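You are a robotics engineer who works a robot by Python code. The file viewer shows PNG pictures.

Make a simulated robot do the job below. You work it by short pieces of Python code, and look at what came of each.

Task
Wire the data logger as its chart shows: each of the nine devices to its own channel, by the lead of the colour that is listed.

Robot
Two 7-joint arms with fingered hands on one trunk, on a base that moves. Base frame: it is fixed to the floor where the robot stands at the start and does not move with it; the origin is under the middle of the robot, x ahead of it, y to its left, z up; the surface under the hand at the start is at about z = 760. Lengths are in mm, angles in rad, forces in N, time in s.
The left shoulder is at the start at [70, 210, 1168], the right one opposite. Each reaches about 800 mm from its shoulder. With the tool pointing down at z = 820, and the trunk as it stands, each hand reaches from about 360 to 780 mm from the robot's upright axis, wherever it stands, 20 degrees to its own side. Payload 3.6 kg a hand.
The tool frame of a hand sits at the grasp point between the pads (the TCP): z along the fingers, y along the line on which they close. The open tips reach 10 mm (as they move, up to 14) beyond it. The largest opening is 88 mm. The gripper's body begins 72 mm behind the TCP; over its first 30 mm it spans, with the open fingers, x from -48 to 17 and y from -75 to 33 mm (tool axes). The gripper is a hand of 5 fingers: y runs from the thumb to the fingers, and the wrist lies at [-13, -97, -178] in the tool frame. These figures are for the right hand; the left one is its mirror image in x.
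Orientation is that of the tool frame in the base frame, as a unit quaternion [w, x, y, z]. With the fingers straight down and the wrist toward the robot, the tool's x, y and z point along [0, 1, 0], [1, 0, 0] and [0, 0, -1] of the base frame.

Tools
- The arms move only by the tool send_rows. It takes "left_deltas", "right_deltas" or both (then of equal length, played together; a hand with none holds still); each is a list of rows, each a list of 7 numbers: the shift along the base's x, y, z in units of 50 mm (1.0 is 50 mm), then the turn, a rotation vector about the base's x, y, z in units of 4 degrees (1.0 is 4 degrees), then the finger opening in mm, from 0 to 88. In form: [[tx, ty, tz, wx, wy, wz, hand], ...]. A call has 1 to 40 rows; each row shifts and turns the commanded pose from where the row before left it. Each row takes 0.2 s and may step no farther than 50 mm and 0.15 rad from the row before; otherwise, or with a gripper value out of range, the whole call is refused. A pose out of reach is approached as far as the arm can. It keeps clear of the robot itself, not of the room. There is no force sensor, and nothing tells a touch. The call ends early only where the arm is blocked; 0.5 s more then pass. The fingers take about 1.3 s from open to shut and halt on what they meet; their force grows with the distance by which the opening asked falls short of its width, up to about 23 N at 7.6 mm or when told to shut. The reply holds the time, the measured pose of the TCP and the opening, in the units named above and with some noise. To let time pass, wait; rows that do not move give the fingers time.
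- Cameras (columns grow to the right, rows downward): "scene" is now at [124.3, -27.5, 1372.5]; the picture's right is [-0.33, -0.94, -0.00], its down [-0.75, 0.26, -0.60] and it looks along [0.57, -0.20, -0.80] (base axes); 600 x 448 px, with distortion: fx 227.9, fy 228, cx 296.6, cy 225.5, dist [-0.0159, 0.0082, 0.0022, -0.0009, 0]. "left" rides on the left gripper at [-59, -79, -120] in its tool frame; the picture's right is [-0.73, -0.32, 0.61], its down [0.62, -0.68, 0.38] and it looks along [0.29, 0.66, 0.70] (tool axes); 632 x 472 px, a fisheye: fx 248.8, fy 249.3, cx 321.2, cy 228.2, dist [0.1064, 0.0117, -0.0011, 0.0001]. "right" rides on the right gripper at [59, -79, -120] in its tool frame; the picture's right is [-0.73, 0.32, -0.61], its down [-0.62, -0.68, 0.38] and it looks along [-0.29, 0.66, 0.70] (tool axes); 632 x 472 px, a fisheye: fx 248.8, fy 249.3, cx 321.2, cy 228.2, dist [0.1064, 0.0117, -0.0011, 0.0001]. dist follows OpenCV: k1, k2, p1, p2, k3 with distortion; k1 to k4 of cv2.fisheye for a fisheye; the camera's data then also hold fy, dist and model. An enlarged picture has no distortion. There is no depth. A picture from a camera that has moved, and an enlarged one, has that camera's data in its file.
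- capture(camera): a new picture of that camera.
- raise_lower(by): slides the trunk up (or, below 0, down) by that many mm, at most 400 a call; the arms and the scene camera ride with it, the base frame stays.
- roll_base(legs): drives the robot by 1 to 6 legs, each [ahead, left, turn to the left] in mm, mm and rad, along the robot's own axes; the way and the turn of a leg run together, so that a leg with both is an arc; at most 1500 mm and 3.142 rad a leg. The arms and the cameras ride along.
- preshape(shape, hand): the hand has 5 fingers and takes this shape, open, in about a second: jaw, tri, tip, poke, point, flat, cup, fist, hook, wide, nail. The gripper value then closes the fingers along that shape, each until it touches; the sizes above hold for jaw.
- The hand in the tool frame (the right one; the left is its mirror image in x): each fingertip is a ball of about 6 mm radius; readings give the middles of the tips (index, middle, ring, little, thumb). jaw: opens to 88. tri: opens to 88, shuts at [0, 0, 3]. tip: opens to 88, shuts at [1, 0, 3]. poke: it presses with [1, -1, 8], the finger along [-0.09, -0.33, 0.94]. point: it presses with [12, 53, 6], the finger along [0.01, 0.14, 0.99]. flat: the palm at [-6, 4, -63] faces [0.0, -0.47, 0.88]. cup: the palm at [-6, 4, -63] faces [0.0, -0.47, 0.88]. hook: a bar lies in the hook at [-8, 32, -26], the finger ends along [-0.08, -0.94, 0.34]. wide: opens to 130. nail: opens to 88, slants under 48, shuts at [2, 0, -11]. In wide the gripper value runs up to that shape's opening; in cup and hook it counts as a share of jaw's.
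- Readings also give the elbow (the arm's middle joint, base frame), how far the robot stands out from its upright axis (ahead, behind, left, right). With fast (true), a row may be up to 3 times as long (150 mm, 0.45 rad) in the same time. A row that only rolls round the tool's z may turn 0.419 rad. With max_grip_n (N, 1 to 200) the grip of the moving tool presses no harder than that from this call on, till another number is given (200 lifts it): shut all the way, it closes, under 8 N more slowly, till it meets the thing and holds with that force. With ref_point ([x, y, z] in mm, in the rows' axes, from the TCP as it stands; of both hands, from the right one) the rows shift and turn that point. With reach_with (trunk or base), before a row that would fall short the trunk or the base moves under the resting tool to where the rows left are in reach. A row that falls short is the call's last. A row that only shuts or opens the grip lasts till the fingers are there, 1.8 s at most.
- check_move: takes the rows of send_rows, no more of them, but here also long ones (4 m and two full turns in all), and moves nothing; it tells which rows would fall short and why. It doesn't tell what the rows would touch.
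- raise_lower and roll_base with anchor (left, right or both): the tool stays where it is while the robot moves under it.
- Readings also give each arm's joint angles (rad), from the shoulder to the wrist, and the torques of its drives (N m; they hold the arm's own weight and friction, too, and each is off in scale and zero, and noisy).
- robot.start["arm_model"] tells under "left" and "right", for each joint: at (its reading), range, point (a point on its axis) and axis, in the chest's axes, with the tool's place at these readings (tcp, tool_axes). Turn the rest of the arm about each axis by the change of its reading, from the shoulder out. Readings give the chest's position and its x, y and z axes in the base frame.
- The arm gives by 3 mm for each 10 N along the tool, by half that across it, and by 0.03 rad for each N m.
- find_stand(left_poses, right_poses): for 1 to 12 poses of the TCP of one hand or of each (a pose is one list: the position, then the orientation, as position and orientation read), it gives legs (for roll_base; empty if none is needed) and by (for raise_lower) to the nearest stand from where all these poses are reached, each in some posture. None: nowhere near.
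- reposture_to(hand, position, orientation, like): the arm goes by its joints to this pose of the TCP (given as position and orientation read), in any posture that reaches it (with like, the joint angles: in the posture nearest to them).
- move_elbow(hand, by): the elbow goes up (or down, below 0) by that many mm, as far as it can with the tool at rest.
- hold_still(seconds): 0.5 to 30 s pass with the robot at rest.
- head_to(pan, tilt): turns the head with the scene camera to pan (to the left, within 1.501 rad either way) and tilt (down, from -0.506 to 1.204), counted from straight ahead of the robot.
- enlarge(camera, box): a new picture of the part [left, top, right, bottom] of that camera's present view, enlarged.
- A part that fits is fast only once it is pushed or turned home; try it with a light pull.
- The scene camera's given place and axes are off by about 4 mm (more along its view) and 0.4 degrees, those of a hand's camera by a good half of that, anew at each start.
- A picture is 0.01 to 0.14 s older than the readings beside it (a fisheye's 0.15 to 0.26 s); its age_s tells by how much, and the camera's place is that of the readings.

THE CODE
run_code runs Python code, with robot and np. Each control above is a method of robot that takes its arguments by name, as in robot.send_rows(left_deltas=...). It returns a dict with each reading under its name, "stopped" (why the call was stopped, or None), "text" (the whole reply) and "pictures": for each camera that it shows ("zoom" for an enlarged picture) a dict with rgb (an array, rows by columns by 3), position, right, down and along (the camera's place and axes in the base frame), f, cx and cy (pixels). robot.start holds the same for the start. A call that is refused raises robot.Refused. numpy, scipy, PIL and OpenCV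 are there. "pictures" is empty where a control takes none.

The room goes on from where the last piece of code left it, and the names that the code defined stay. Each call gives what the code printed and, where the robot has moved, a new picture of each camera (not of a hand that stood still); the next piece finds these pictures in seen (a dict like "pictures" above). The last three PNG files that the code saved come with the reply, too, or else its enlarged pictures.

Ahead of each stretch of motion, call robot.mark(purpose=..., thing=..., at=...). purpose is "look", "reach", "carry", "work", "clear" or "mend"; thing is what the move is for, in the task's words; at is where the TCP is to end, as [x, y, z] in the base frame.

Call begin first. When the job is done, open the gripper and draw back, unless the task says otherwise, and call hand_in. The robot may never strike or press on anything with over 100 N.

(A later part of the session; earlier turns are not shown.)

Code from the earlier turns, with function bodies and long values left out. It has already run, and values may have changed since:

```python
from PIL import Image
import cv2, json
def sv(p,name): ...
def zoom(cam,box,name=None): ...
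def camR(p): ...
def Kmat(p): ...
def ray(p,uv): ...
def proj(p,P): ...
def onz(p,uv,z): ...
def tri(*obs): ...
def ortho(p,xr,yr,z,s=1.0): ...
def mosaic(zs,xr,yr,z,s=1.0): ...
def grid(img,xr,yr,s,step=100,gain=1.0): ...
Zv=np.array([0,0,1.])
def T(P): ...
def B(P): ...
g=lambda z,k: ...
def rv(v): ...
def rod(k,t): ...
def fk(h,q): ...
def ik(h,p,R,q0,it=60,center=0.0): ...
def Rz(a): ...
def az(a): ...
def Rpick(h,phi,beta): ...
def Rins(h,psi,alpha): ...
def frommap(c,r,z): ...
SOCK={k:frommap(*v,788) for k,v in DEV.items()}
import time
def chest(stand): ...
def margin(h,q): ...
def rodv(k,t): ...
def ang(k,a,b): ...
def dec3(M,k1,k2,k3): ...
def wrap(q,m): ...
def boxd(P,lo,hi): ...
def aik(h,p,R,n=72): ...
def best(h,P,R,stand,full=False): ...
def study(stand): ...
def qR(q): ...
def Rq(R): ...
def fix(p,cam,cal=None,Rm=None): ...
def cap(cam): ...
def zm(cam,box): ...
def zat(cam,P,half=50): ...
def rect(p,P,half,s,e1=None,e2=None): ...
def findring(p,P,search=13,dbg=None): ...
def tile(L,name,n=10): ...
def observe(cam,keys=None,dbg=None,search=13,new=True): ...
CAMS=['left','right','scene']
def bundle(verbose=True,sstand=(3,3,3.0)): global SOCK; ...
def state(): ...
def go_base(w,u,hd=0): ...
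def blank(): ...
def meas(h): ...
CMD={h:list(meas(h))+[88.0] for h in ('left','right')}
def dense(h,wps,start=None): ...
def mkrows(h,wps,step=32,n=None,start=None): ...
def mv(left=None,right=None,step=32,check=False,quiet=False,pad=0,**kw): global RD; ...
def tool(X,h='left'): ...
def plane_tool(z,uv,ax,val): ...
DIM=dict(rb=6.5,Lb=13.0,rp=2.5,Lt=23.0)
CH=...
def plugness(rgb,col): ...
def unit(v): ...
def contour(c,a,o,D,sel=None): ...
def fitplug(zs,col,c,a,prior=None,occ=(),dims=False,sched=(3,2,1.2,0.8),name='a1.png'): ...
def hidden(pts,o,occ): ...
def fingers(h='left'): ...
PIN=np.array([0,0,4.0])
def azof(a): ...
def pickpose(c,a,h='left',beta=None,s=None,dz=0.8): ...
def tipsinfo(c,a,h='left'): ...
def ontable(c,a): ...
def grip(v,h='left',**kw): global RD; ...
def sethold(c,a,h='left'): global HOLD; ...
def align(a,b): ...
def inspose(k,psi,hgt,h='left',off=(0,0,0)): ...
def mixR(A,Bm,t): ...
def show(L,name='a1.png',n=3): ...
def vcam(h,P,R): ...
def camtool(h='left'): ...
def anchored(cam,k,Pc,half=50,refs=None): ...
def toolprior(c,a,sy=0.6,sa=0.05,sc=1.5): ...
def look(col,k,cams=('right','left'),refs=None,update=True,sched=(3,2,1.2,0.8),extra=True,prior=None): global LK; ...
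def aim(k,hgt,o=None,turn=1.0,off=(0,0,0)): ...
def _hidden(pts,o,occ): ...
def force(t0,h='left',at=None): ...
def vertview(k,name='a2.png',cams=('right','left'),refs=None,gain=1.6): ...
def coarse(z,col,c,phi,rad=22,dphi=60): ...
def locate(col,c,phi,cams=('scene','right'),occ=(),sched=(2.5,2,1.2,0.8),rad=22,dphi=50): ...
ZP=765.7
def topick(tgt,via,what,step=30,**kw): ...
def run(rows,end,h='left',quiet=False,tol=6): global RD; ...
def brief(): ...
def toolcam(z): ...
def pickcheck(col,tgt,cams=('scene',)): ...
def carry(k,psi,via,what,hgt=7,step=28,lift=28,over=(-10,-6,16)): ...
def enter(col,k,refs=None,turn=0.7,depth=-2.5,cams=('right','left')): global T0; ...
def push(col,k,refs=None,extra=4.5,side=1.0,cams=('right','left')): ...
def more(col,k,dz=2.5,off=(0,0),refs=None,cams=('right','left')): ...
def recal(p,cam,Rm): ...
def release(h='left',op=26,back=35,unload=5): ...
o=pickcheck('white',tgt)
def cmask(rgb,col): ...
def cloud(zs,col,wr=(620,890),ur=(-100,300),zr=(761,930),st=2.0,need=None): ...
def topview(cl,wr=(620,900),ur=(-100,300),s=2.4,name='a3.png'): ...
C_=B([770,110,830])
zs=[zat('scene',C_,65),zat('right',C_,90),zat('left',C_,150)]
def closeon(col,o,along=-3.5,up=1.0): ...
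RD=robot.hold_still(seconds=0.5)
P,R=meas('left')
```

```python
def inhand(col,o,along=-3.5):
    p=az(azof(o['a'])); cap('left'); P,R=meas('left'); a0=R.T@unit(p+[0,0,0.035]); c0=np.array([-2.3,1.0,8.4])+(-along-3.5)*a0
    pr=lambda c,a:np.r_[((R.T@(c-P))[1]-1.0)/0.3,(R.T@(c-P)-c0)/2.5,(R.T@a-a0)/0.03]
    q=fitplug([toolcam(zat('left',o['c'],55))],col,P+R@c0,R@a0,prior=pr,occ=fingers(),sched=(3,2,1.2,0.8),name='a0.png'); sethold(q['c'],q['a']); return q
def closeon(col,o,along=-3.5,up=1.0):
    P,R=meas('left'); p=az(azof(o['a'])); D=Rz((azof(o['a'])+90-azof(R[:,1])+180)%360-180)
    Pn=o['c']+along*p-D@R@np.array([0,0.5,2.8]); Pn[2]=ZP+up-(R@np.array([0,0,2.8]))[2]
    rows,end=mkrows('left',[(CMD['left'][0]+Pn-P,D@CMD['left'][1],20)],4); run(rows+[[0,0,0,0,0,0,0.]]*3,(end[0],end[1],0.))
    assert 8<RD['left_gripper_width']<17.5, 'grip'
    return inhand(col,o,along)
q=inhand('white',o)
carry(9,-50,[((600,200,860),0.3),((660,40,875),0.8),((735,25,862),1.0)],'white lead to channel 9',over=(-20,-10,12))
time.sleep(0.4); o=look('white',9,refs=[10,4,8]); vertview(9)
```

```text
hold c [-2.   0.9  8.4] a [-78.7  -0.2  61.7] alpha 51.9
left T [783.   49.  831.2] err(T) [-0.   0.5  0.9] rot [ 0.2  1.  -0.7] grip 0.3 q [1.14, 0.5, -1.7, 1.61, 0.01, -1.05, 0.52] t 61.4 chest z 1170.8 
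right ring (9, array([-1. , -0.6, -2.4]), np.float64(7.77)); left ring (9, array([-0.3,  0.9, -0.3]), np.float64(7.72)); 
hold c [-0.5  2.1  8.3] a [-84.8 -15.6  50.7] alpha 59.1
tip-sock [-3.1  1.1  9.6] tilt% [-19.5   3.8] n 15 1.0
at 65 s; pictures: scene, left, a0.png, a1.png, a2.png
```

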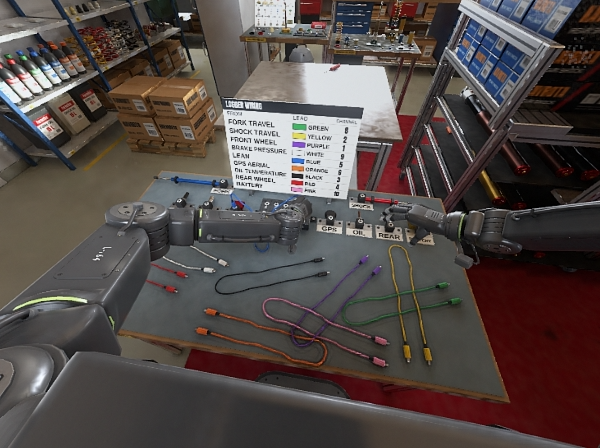

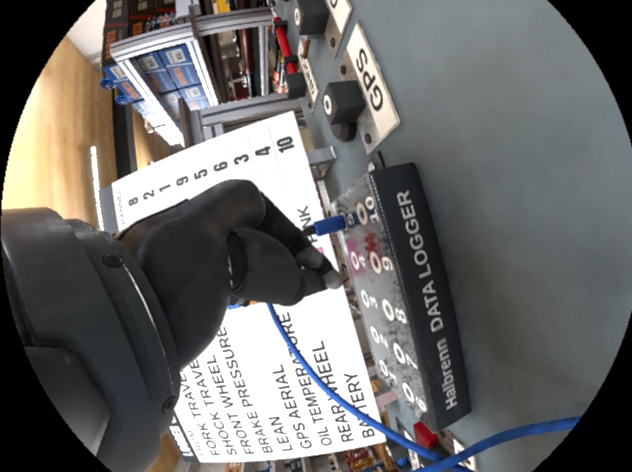

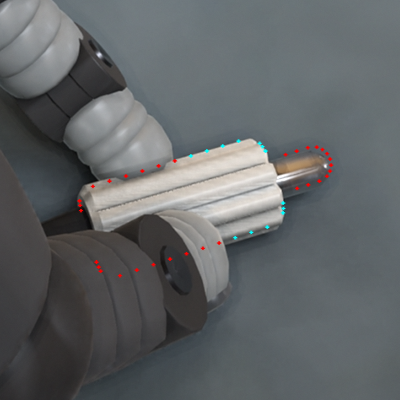

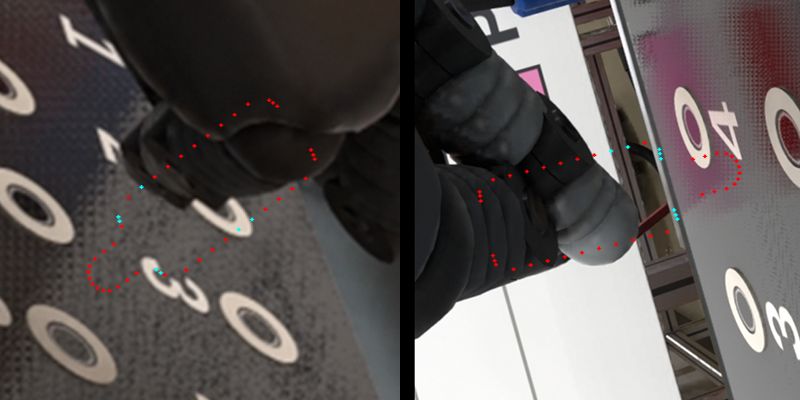

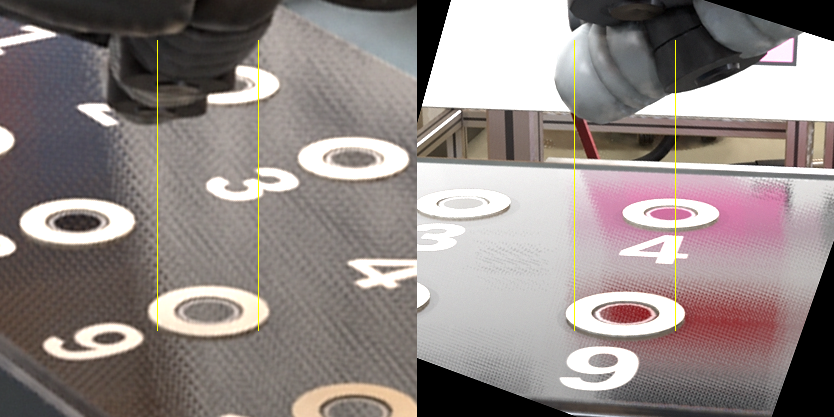

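```python
S=cap('scene'); print(T(onz(S,(222,262),ZP)))
show([zm('scene',[165,235,265,310])],'a2.png')
tgt=locate('white',onz(S,(222,262),ZP),-125,cams=('scene',),dphi=40)
```

```text
[596.7 241.9 765.7]
white [594.6 238.3 765.7] phi(table) -108.8 30 1.0
at 69 s; pictures: a2.png, a1.png
```

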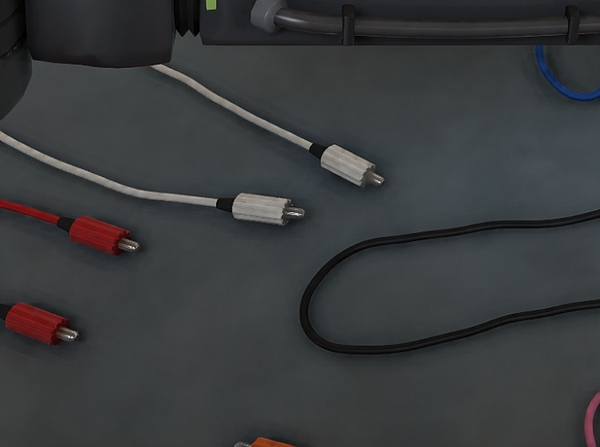

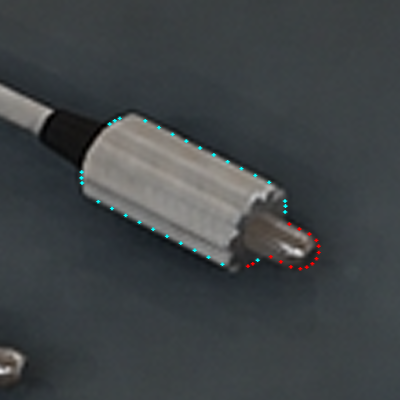

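```python
def topick(tgt,via,what,step=30,op=24,purpose='reach',dz=1.5,**kw):
    Pp,Rp=pickpose(tgt['c'],tgt['a'],dz=dz,s=-1.5,**kw); Pp[2]=ZP+dz-(Rp@PIN)[2]
    WL=list(via)+[(Pp+[0,0,35],Rp,op),(Pp+[0,0,10],Rp,op)]
    r_=robot.check_move(left_deltas=mkrows('left',WL+[(Pp,Rp,op)],48)[0])
    if 'every row' not in r_['text']: print(r_['text']); raise RuntimeError('reach')
    robot.mark(purpose=purpose,thing=what,at=[float(x) for x in Pp])
    rows,end=mkrows('left',WL,step); rows2,end=mkrows('left',[(Pp,Rp,op)],5,start=end); run(rows+rows2,end)
Pp,Rp=pickpose(tgt['c'],tgt['a']); Pb,Rb,_=CMD['left']
topick(tgt,[(B([730,20,862]),Rb,24),(B([650,50,872]),mixR(Rb,Rp,0.25),24),(B([600,185,850]),mixR(Rb,Rp,0.8),24)],'white lead, first plug',purpose='mend')
o=pickcheck('white',tgt)
```

```text
left T [595.8 244.  770.5] err(T) [-0.1  1.9  0.2] rot [-3.7 -1.9  0.2] grip 23.0 q [0.68, 1.25, -1.36, 1.55, 2.62, -0.53, -0.81] t 77.4 chest z 1171.7 
[594.1 237.7 767.3] phi -110.0 58 0.98
index along -5.2 across 16.7 up 1.7 [-0.3 17.2  2.3]
thumb along -4.0 across -20.1 up 0.6 [  0.  -19.7   3.3]
at 77 s; pictures: scene, left, a1.png
```

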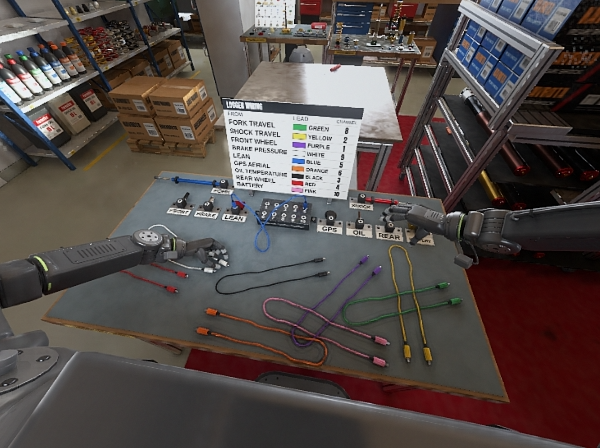

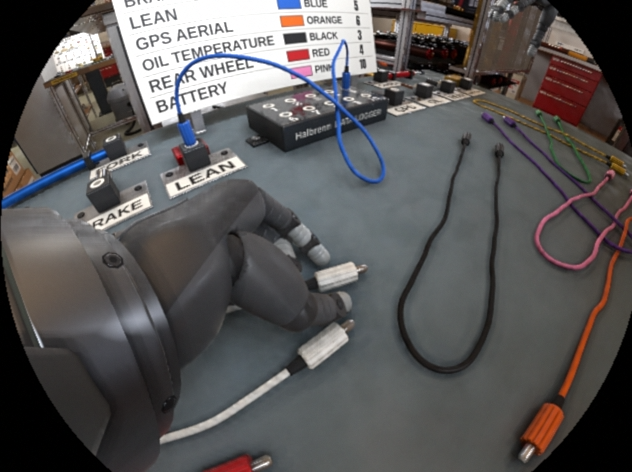

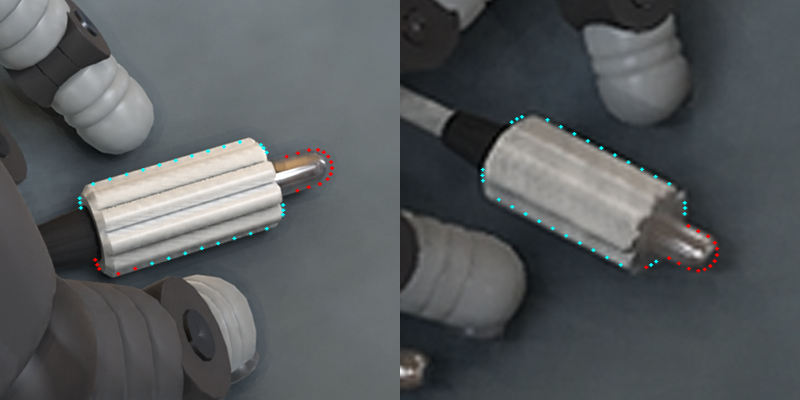

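```python
def run(rows,end,h='left',quiet=False,tol=6,**kw):
    global RD
    for i in range(0,len(rows),40): RD=robot.send_rows(**{h+'_deltas':rows[i:i+40]},**kw)
    CMD[h]=list(end); bad=RD['stopped'] or np.linalg.norm(meas(h)[0]-CMD[h][0])>tol
    if bad: print('!!!',RD['text'])
    if not quiet or bad: brief()
    if bad: raise RuntimeError('move fell short')
GN=12
def closeon(col,o,along=-3.0,up=-2.2):
    P,R=meas('left'); p=az(azof(o['a'])); D=Rz((azof(o['a'])+90-azof(R[:,1])+180)%360-180); t0=RD['left_joint torques']
    Pn=o['c']+along*p-D@R@np.array([0,0.5,2.8]); Pc=CMD['left'][0]+Pn-P; Pc[2]=ZP+up-(R@np.array([0,0,2.8]))[2]
    rows,end=mkrows('left',[(Pc,D@CMD['left'][1],19)],3); run(rows+[[0,0,0,0,0,0,0.]]*3,(end[0],end[1],0.),max_grip_n=GN,tol=8)
    print('F',force(t0)[0],RD['left_fingertips'][0],RD['left_fingertips'][4])
    assert 8<RD['left_gripper_width']<17.5, 'grip'
    return inhand(col,o,along)
q=closeon('white',o)
cap('right');cap('scene'); P,R=meas('left')
zz=zat('right',P,25); v=unit(P-zz['position']); n=unit(np.cross(v,Zv)); up=unit(np.cross(n,v))
show([zat('left',P,50),np.clip(rect(zz,P,30,10,n,-up)*1.5,0,255).astype(np.uint8)])
```

```text
left T [595.8 241.1 767.4] err(T) [0.5 0.6 1.8] rot [-5.2  2.8  3.3] grip 17.0 q [0.64, 1.24, -1.3, 1.54, 2.57, -0.56, -0.78] t 79.3 chest z 1168.1 
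F [-0.3  0.1 -3.8] [-0.9, 9.5, 1.3] [-2.0, -11.8, 1.0]
hold c [-2.2  1.   4.8] a [-79.    1.4  61.2] alpha 52.2
at 79 s; pictures: scene, left, a0.png, a1.png
```

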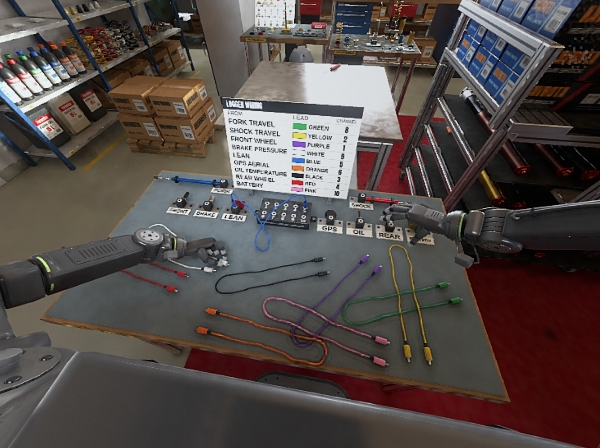

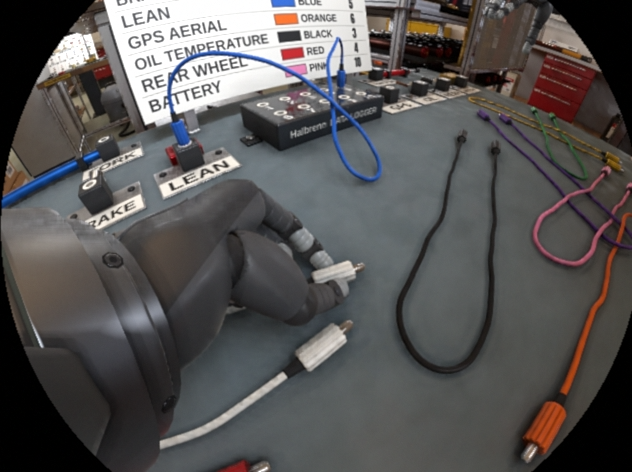

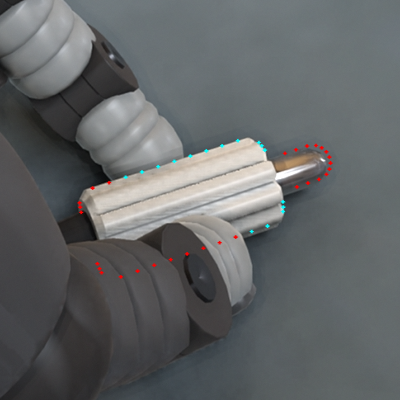

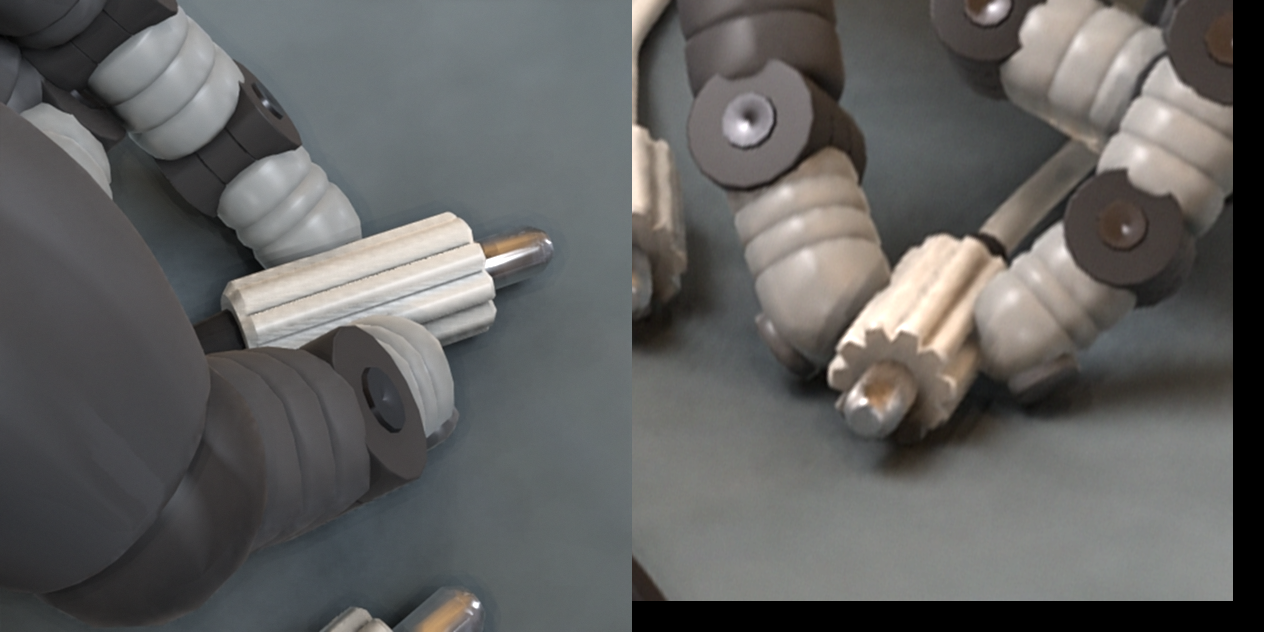

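```python
def holdcheck(col,name='a0.png'):
    cap('left'); P,R=meas('left'); c0,a0=HOLD
    pr=lambda c,a:np.r_[((R.T@(c-P))[1]-c0[1])/0.3,(R.T@(c-P)-c0)/2.5,(R.T@a-a0)/0.03]
    q=fitplug([toolcam(zat('left',P+R@c0,55))],col,P+R@c0,R@a0,prior=pr,occ=fingers(),sched=(3,2,1.2,0.8),name=name); sethold(q['c'],q['a']); return q
Pi,Ri=inspose(9,-50,7); P0,R0,_=CMD['left']
robot.mark(purpose='carry',thing='white lead to channel 9',at=[float(x) for x in Pi])
rows,end=mkrows('left',[(P0+[0,0,25],R0),(B([600,200,850]),mixR(R0,Ri,0.25))],20); run(rows,end)
assert RD['left_gripper_width']>8
q=holdcheck('white'); print(RD['left_fingertips'][0],RD['left_fingertips'][4])
Rm_=mixR(R0,Ri,0.8)
carry(9,-50,[((660,40,875),Rm_),((735,25,862),1.0)],'white lead to channel 9',over=(-20,-10,12),lift=0)
assert RD['left_gripper_width']>8
time.sleep(0.4); o=look('white',9,refs=[10,4,8]); vertview(9)
```

```text
left T [601.  201.  850.2] err(T) [1.  1.  0.2] rot [-2.6  5.4  2.9] grip 13.5 q [0.96, 1.39, -1.44, 2.04, 1.42, -0.43, 0.19] t 81.9 chest z 1169.0 
hold c [-1.5  1.1  6.5] a [-79.5   2.8  60.6] alpha 52.6
[-0.8, 10.0, 3.7] [-2.4, -11.8, 2.4]
left T [783.1  50.7 828.9] err(T) [-0.7  1.5  0.2] rot [ 3.5  3.3 -0.8] grip 0.0 q [1.12, 0.49, -1.66, 1.6, 0.03, -1.06, 0.45] t 89.3 chest z 1169.0 
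Traceback (most recent call last):
  File "code54", line 13, in <module>
    assert RD['left_gripper_width']>8
           ^^^^^^^^^^^^^^^^^^^^^^^^^^
AssertionError
at 89 s; pictures: scene, left, a0.png
```

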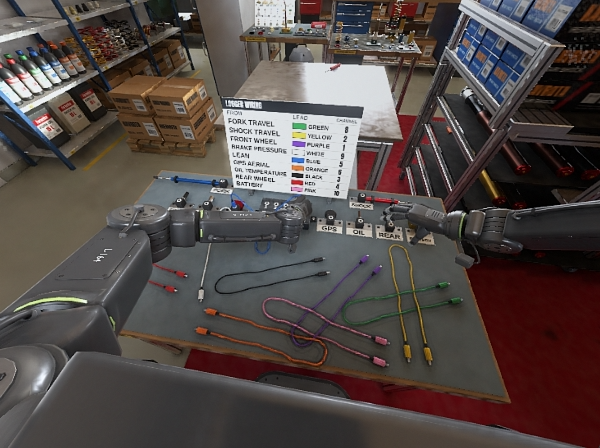

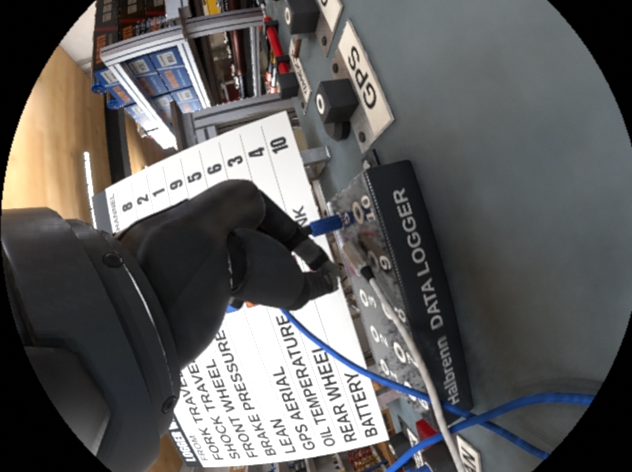

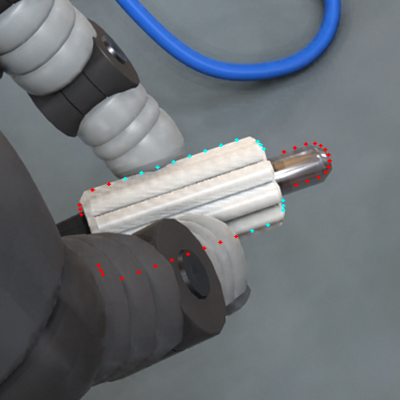

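```python
for cam in CAMS: cap(cam)
print(RD['left_fingertips'])
show([g(zm('left',[270,190,450,370]),1.5),g(zm('left',[360,280,600,472]),1.5)],'a1.png')
show([g(zat('right',B([770,100,820]),55),1.6),g(zat('right',B([700,230,800]),55),1.6)],'a2.png')
show([g(zm('scene',[150,185,310,305]),1.6)],'a3.png')
```

```text
[[-2.1, 3.1, 3.1], [7.2, -2.0, -49.1], [21.0, -3.9, -55.1], [30.8, -5.1, -59.0], [2.3, -2.2, 2.3]]
at 89 s; pictures: a1.png, a2.png, a3.png
```

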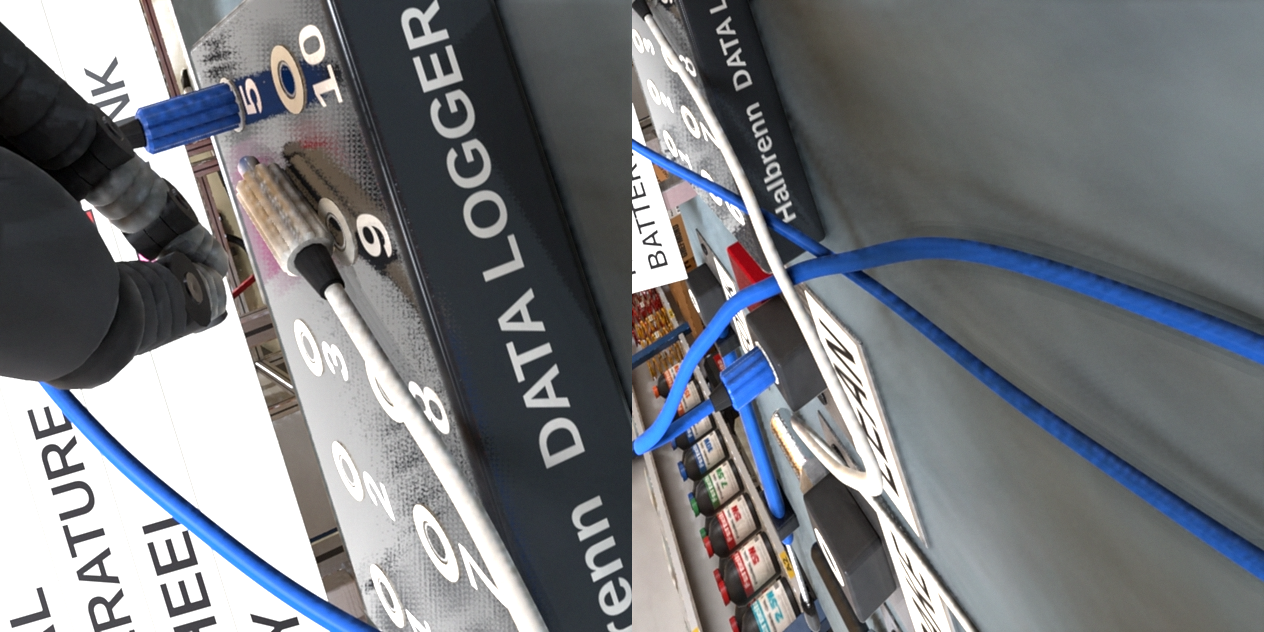

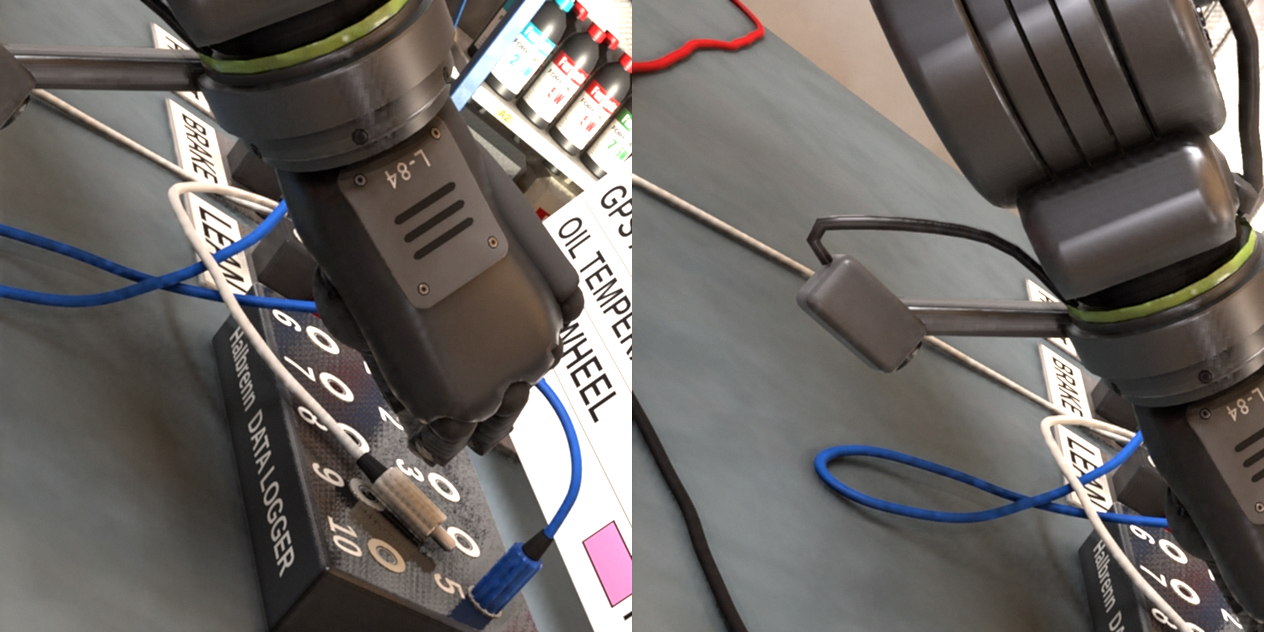

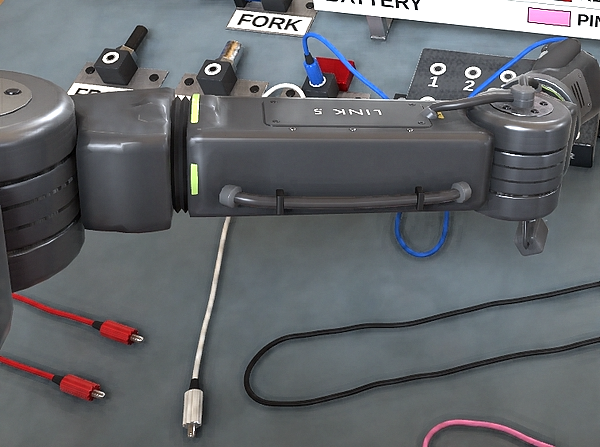

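```python
zl=zm('left',[310,205,415,310]); zr=zat('right',B([800,50,800]),30)
show([g(zl,1.4),g(zr,1.4)],'a1.png')
C_=B([770,130,830]); zs=[zat('right',C_,90),zm('left',[250,170,550,470])]
```

```text
at 89 s; pictures: a1.png
```

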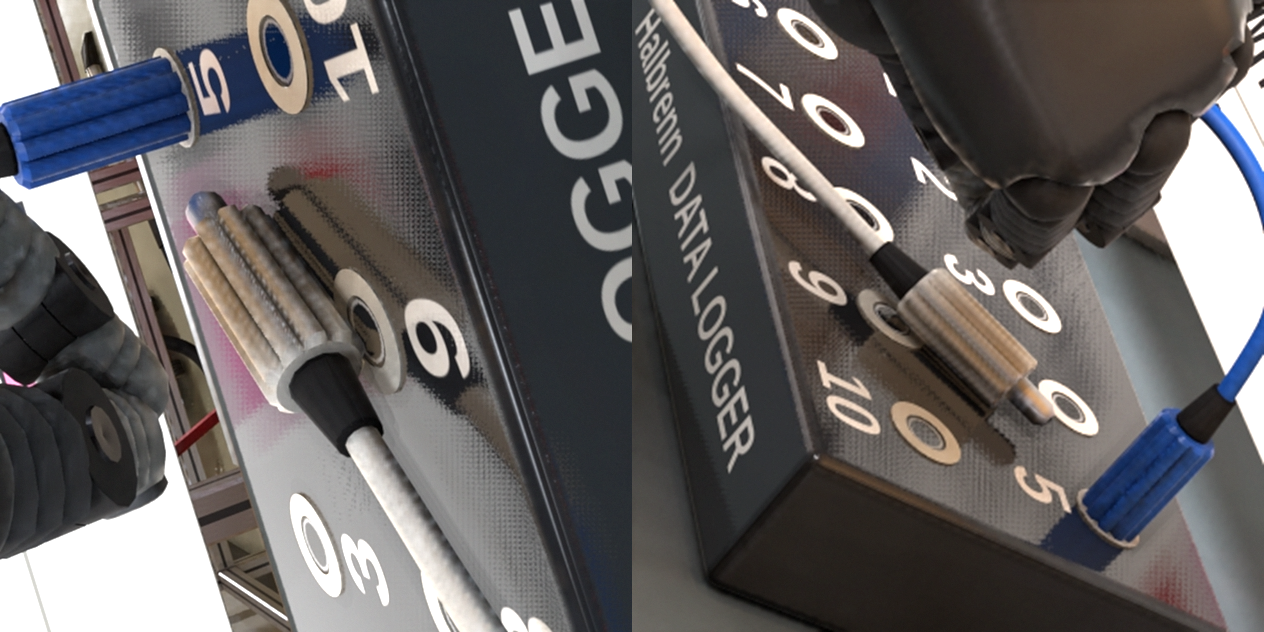

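```python
def anc(z,k):
    o=findring(z,SOCK[k],5); d=unit(o['Q']-z['position']); e=SOCK[k]-o['Q']; e=e-(e@d)*d; z=dict(z); z['position']=z['position']+e; print(k,T(e),round(o['sc'],2),o['inl']); return z
zl_=anc(zl,10); zr_=anc(zr,10)
t1,e1=tri((zl_,(205,209)),(zr_,(408,411))); t2,e2=tri((zl_,(361,437)),(zr_,(252,255))); a=unit(t1-t2); print(T(t1),e1,T(t2),e2,np.linalg.norm(t1-t2),T(a)*100,azof(a)+13.9)
WP=dict(c=t1-20.5*a,a=a); print(T(WP['c']))
def overlay(zs,c,a,name='a1.png',size=56):
    ims=[]
    for z in zs:
        pts,nr,kind=contour(c,a,z['position'],DIM); ctr=proj(z,c+3*a); px=z['f']/((c-z['position'])@z['along']); S=500/(px*size)
        im=cv2.warpAffine(g(z,1.4),np.array([[S,0,250-S*ctr[0]],[0,S,250-S*ctr[1]]]),(500,500),flags=cv2.INTER_CUBIC)
        for uv in proj(z,pts): cv2.circle(im,tuple(int(round(t*16)) for t in (uv-ctr)*S+250),22,(0,255,0),-1,cv2.LINE_AA,4)
        ims.append(im)
    show(ims,name)
overlay([zl_,zr_],WP['c'],a)
topview({'blue':cloud(zs,'blue')})
```

```text
10 [-0.  -0.3 -0. ] 0.66 0.8055555555555556
10 [-0.4 -0.4 -1.2] 0.76 1.0
[814.8  33.5 799.2] [0.0, 0.0] [783.9  61.9 799.3] [0.1, 0.1] 41.93622435755345 [ 73.6 -67.7  -0.3] -42.634904112902916
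[799.7  47.4 799.2]
at 89 s; pictures: a1.png, a3.png
```

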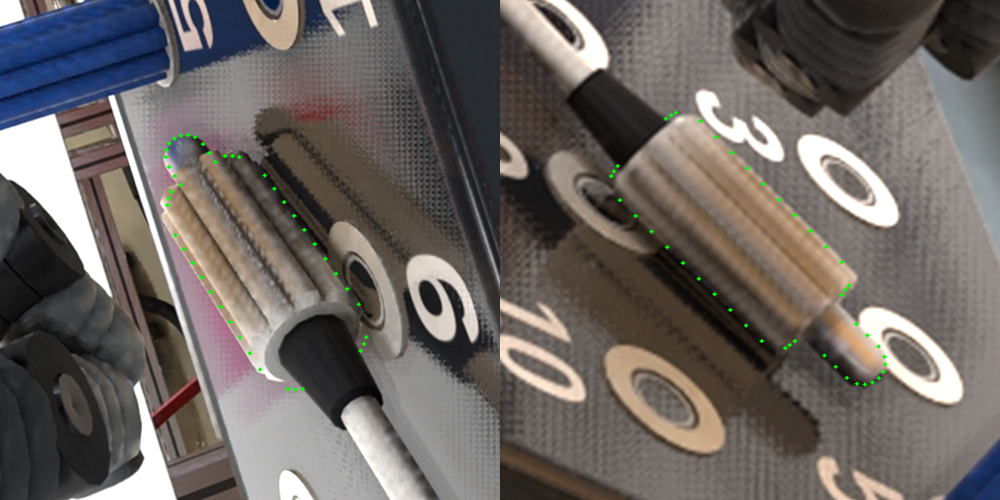

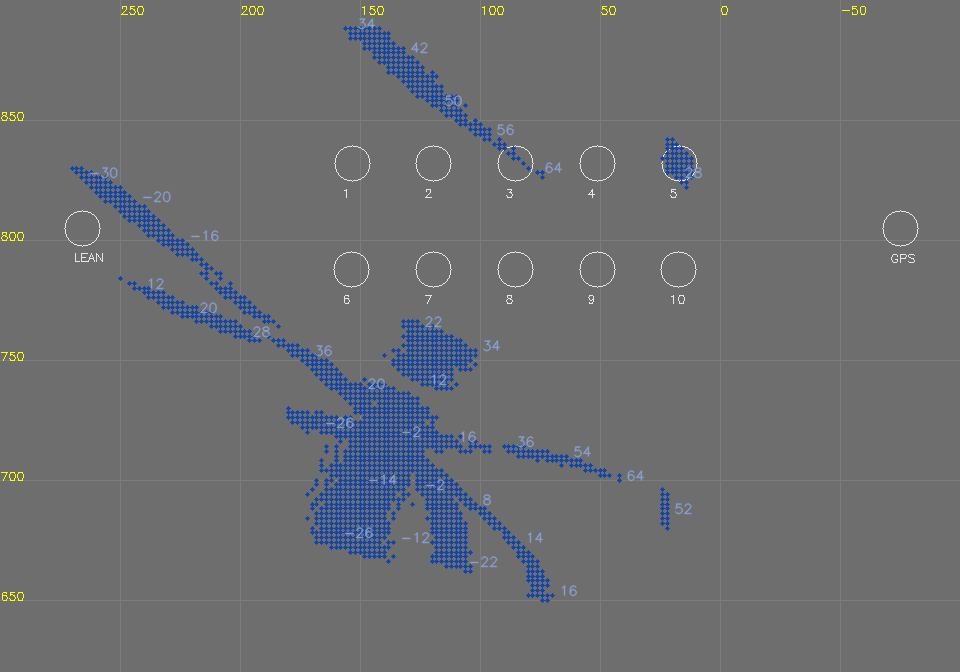

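```python
ZT=ZP; ZP=799.4
tgt=dict(c=WP['c'],a=unit(np.r_[WP['a'][:2],0.0])); Pp,Rp=pickpose(tgt['c'],tgt['a']); Pb,Rb,_=CMD['left']
topick(tgt,[(B([778,48,845]),mixR(Rb,Rp,0.3),24),(B([785,52,850]),mixR(Rb,Rp,0.75),24)],'white lead, first plug',purpose='mend',dz=2.5)
for cam in CAMS: cap(cam)
zs=[toolcam(zat('left',tgt['c'],55)),zat('right',tgt['c'],40),zat('scene',tgt['c'])]
overlay(zs,tgt['c'],tgt['a'],size=70); tipsinfo(tgt['c'],tgt['a'])
```

```text
left T [797.3  51.4 804.4] err(T) [ 0.6  1.3 -0.6] rot [ 1.9 -0.3  0.9] grip 23.6 q [0.6, 0.38, -0.91, 1.51, -0.09, -1.1, 2.03] t 95.3 chest z 1169.5 
index along -2.5 across 19.1 up 1.1 [ 1.1 17.8  4.4]
thumb along -3.4 across -17.4 up 3.7 [  0.1 -18.7   1.8]
at 95 s; pictures: scene, left, a1.png
```

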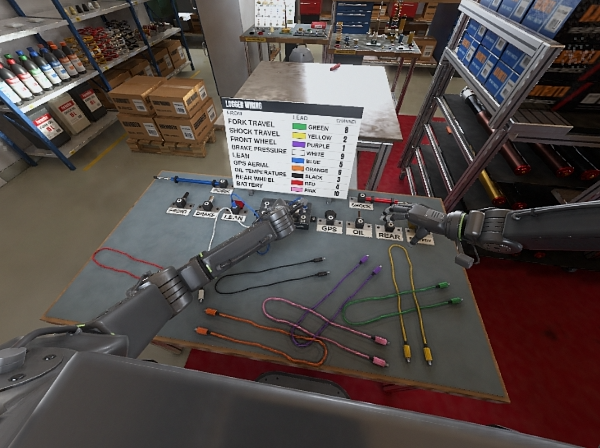

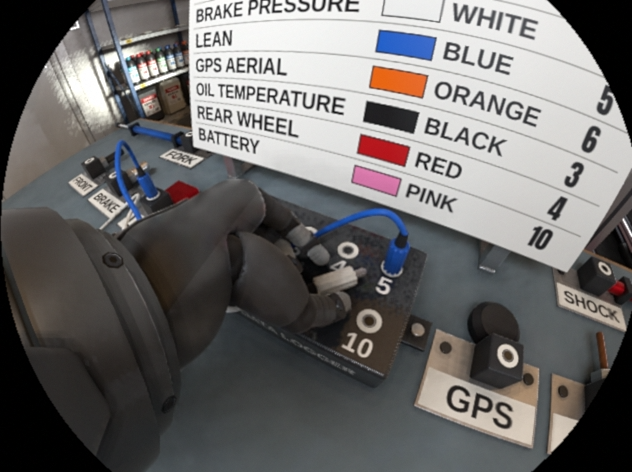

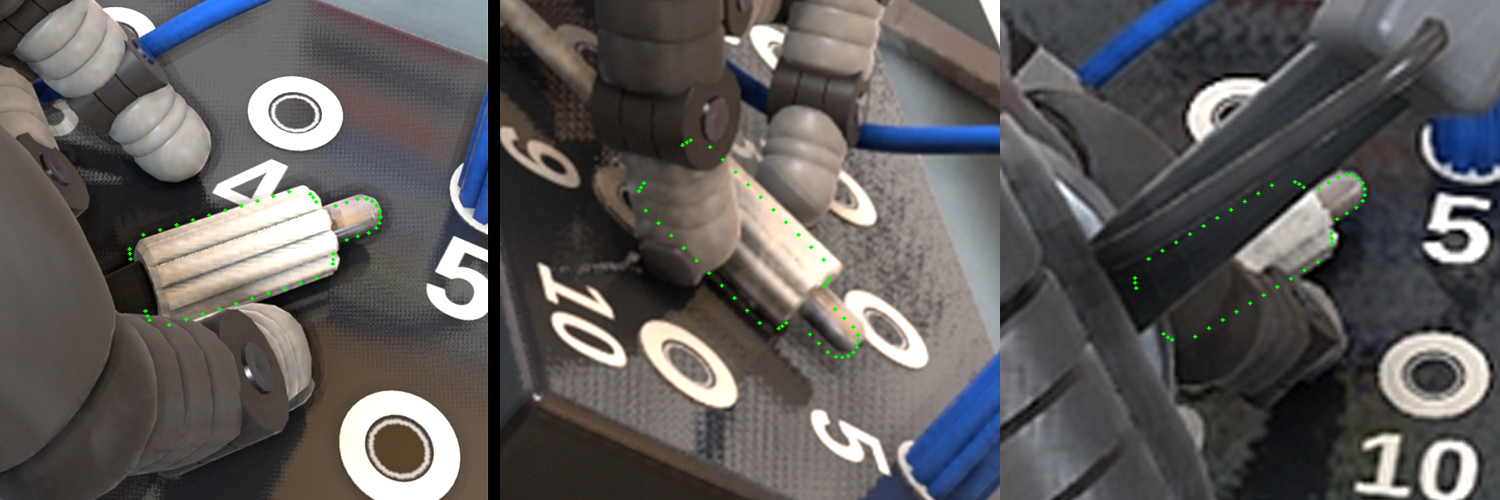

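```python
GN=200
q=closeon('white',tgt,up=-1.8)
def snap():
    cap('left'); z=zm('left',[285,225,390,330]); return z['rgb'][60:560,60:560]
SN=[snap()]
Pi,Ri=inspose(9,-50,7); robot.mark(purpose='carry',thing='white lead to channel 9',at=[float(x) for x in Pi])
rows,end=mkrows('left',[(CMD['left'][0]+[0,0,24],None)],8); run(rows,end); SN.append(snap()); print(RD['left_fingertips'][0],RD['left_fingertips'][4])
for i in range(2):
    RD=robot.hold_still(seconds=1.5); SN.append(snap()); print(RD['left_gripper_width'],RD['left_fingertips'][0],RD['left_fingertips'][4])
show(SN,'a1.png',4); q=holdcheck('white')
```

```text
left T [794.6  50.2 803. ] err(T) [-0.6  1.1  3.3] rot [-1.7 -5.5  3.5] grip 10.5 q [0.6, 0.38, -0.91, 1.51, -0.1, -1.1, 2.03] t 97.2 chest z 1169.4 
F [ 0.1 -0.7 -7.3] [-0.9, 7.9, 1.9] [-2.3, -9.1, 0.4]
hold c [-2.7  0.9  6.5] a [-78.9   0.3  61.5] alpha 52.1
left T [795.5  49.5 822.2] err(T) [ 0.3  0.4 -1.5] rot [-0.6  1.9  5.4] grip 6.0 q [0.62, 0.4, -0.91, 1.57, -0.06, -1.16, 2.02] t 98.7 chest z 1169.7 
[-3.1, 9.0, 4.4] [0.0, -9.2, 1.9]
6.0 [-3.1, 9.0, 4.4] [0.0, -9.2, 1.9]
6.0 [-3.1, 9.0, 4.4] [0.0, -9.2, 1.9]
hold c [-2.4  1.   7.6] a [-78.1 -10.7  61.6] alpha 51.7
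at 102 s; pictures: scene, left, a1.png, a0.png
```

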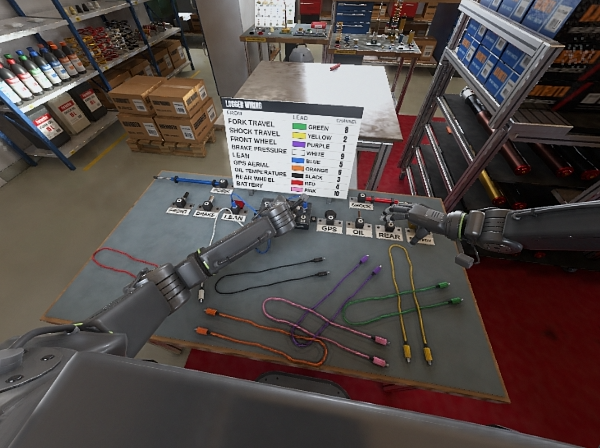

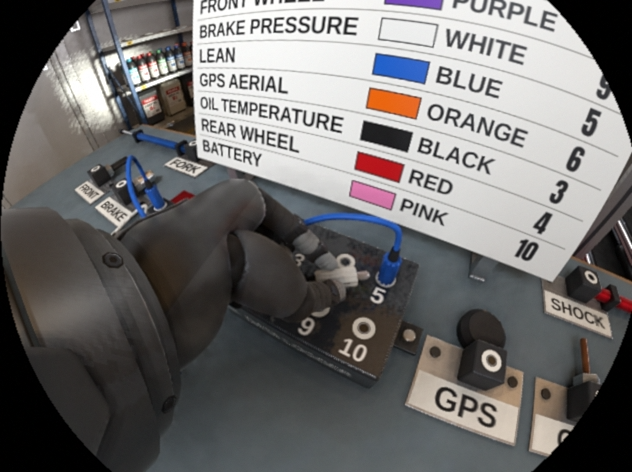

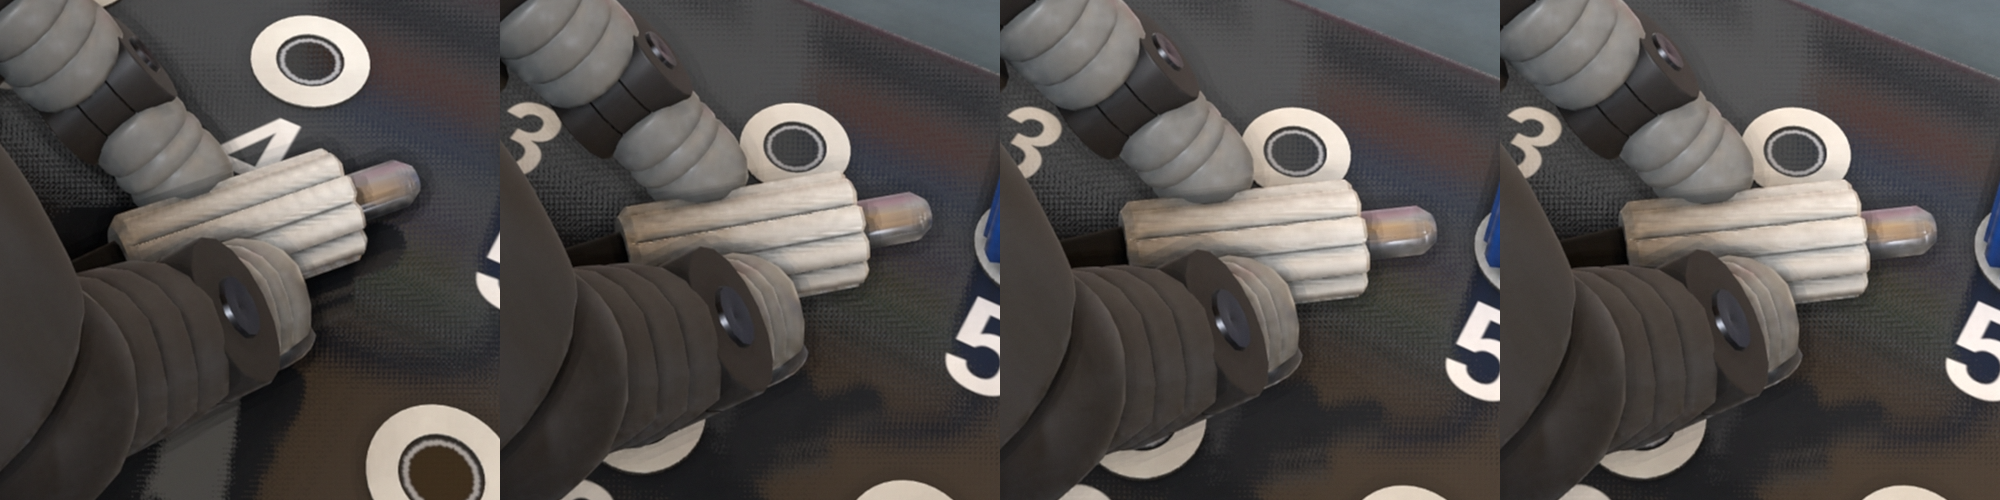

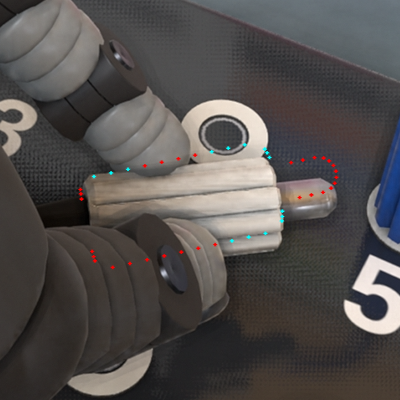

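```python
SN=[snap()]
run([[0,0,0,0,0,0,0.]]*2,CMD['left'],max_grip_n=13); SN.append(snap()); print(RD['left_fingertips'][0],RD['left_fingertips'][4])
for i in range(2):
    RD=robot.hold_still(seconds=1.5); SN.append(snap()); print(RD['left_gripper_width'],RD['left_fingertips'][0],RD['left_fingertips'][4])
show(SN,'a1.png',4)
cap('right'); P,R=meas('left'); show([g(zat('right',P,28),1.5)],'a2.png')
```

```text
left T [795.5  49.5 822. ] err(T) [ 0.3  0.4 -1.7] rot [-0.6 -1.   1.5] grip 5.5 q [0.62, 0.4, -0.91, 1.57, -0.06, -1.16, 2.02] t 102.5 chest z 1169.7 
[-1.7, 9.0, 3.7] [1.2, -10.8, 2.4]
4.6 [-1.7, 9.0, 3.7] [1.0, -10.7, 2.6]
4.6 [-1.7, 9.0, 3.7] [1.0, -10.7, 2.6]
at 106 s; pictures: scene, a1.png, a2.png
```

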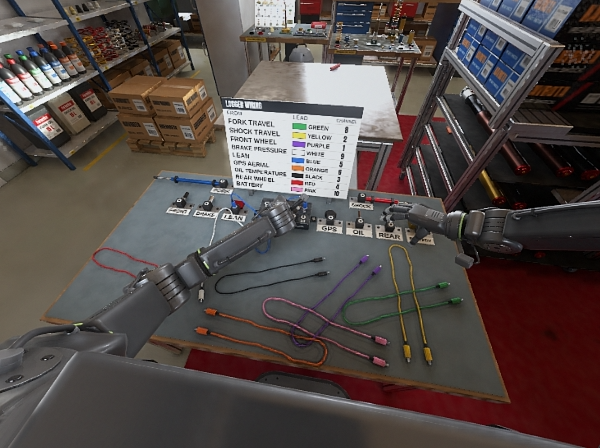

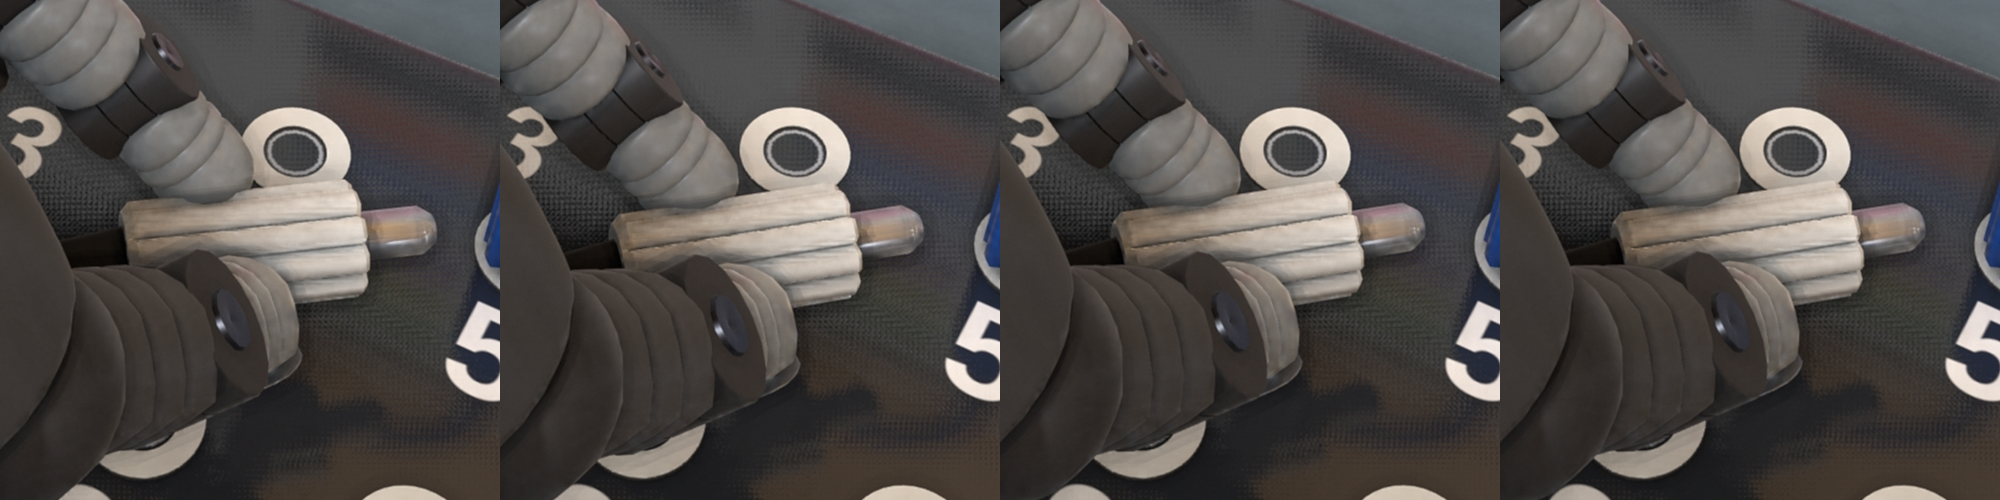

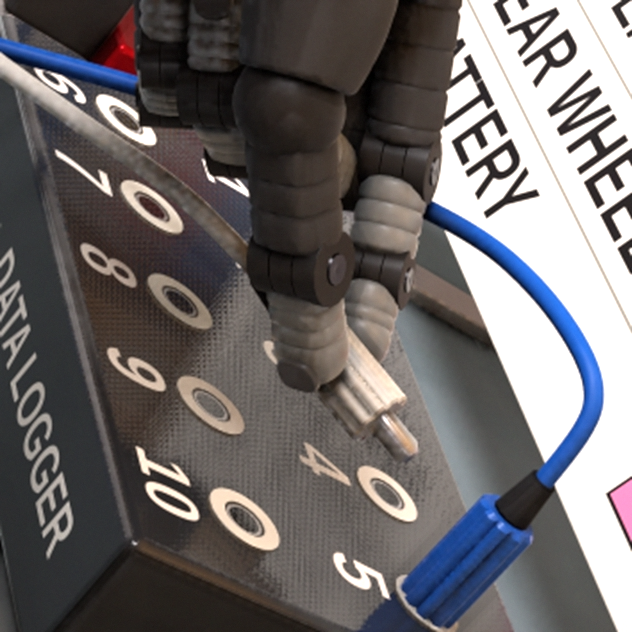

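```python
HOLD=(np.array([-2.0,0.3,7.5]),unit(np.array([-0.78,-0.16,0.61])))
Pi,Ri=inspose(9,-48,12); P0,R0,_=CMD['left']; print(T(Pi))
SN=[]
for t,pos in [(0.33,(788,48,840)),(0.66,(780,44,850))]:
    rows,end=mkrows('left',[(B(pos),mixR(R0,Ri,t))],26); run(rows,end); SN.append(snap()); print(RD['left_fingertips'][0],RD['left_fingertips'][4])
    if RD['left_gripper_width']<1: break
show(SN,'a1.png',4)
cap('right'); P,R=meas('left'); show([g(zat('right',P,60),1.5)],'a2.png')
```

```text
[783.3  49.  834.6]
left T [787.5  49.5 838.4] err(T) [-0.5  1.5 -1.6] rot [-0.3  3.  -2.8] grip 4.6 q [0.77, 0.47, -1.14, 1.62, -0.09, -1.19, 1.57] t 107.9 chest z 1170.8 
[-1.7, 9.0, 3.7] [1.0, -10.7, 2.6]
left T [779.4  45.6 850. ] err(T) [-0.6  1.6  0. ] rot [-0.4 -1.1 -3.3] grip 4.6 q [0.92, 0.52, -1.37, 1.68, -0.14, -1.17, 1.11] t 110.3 chest z 1170.7 
[-1.7, 9.0, 3.7] [1.0, -10.7, 2.6]
at 110 s; pictures: scene, left, a1.png, a2.png
```

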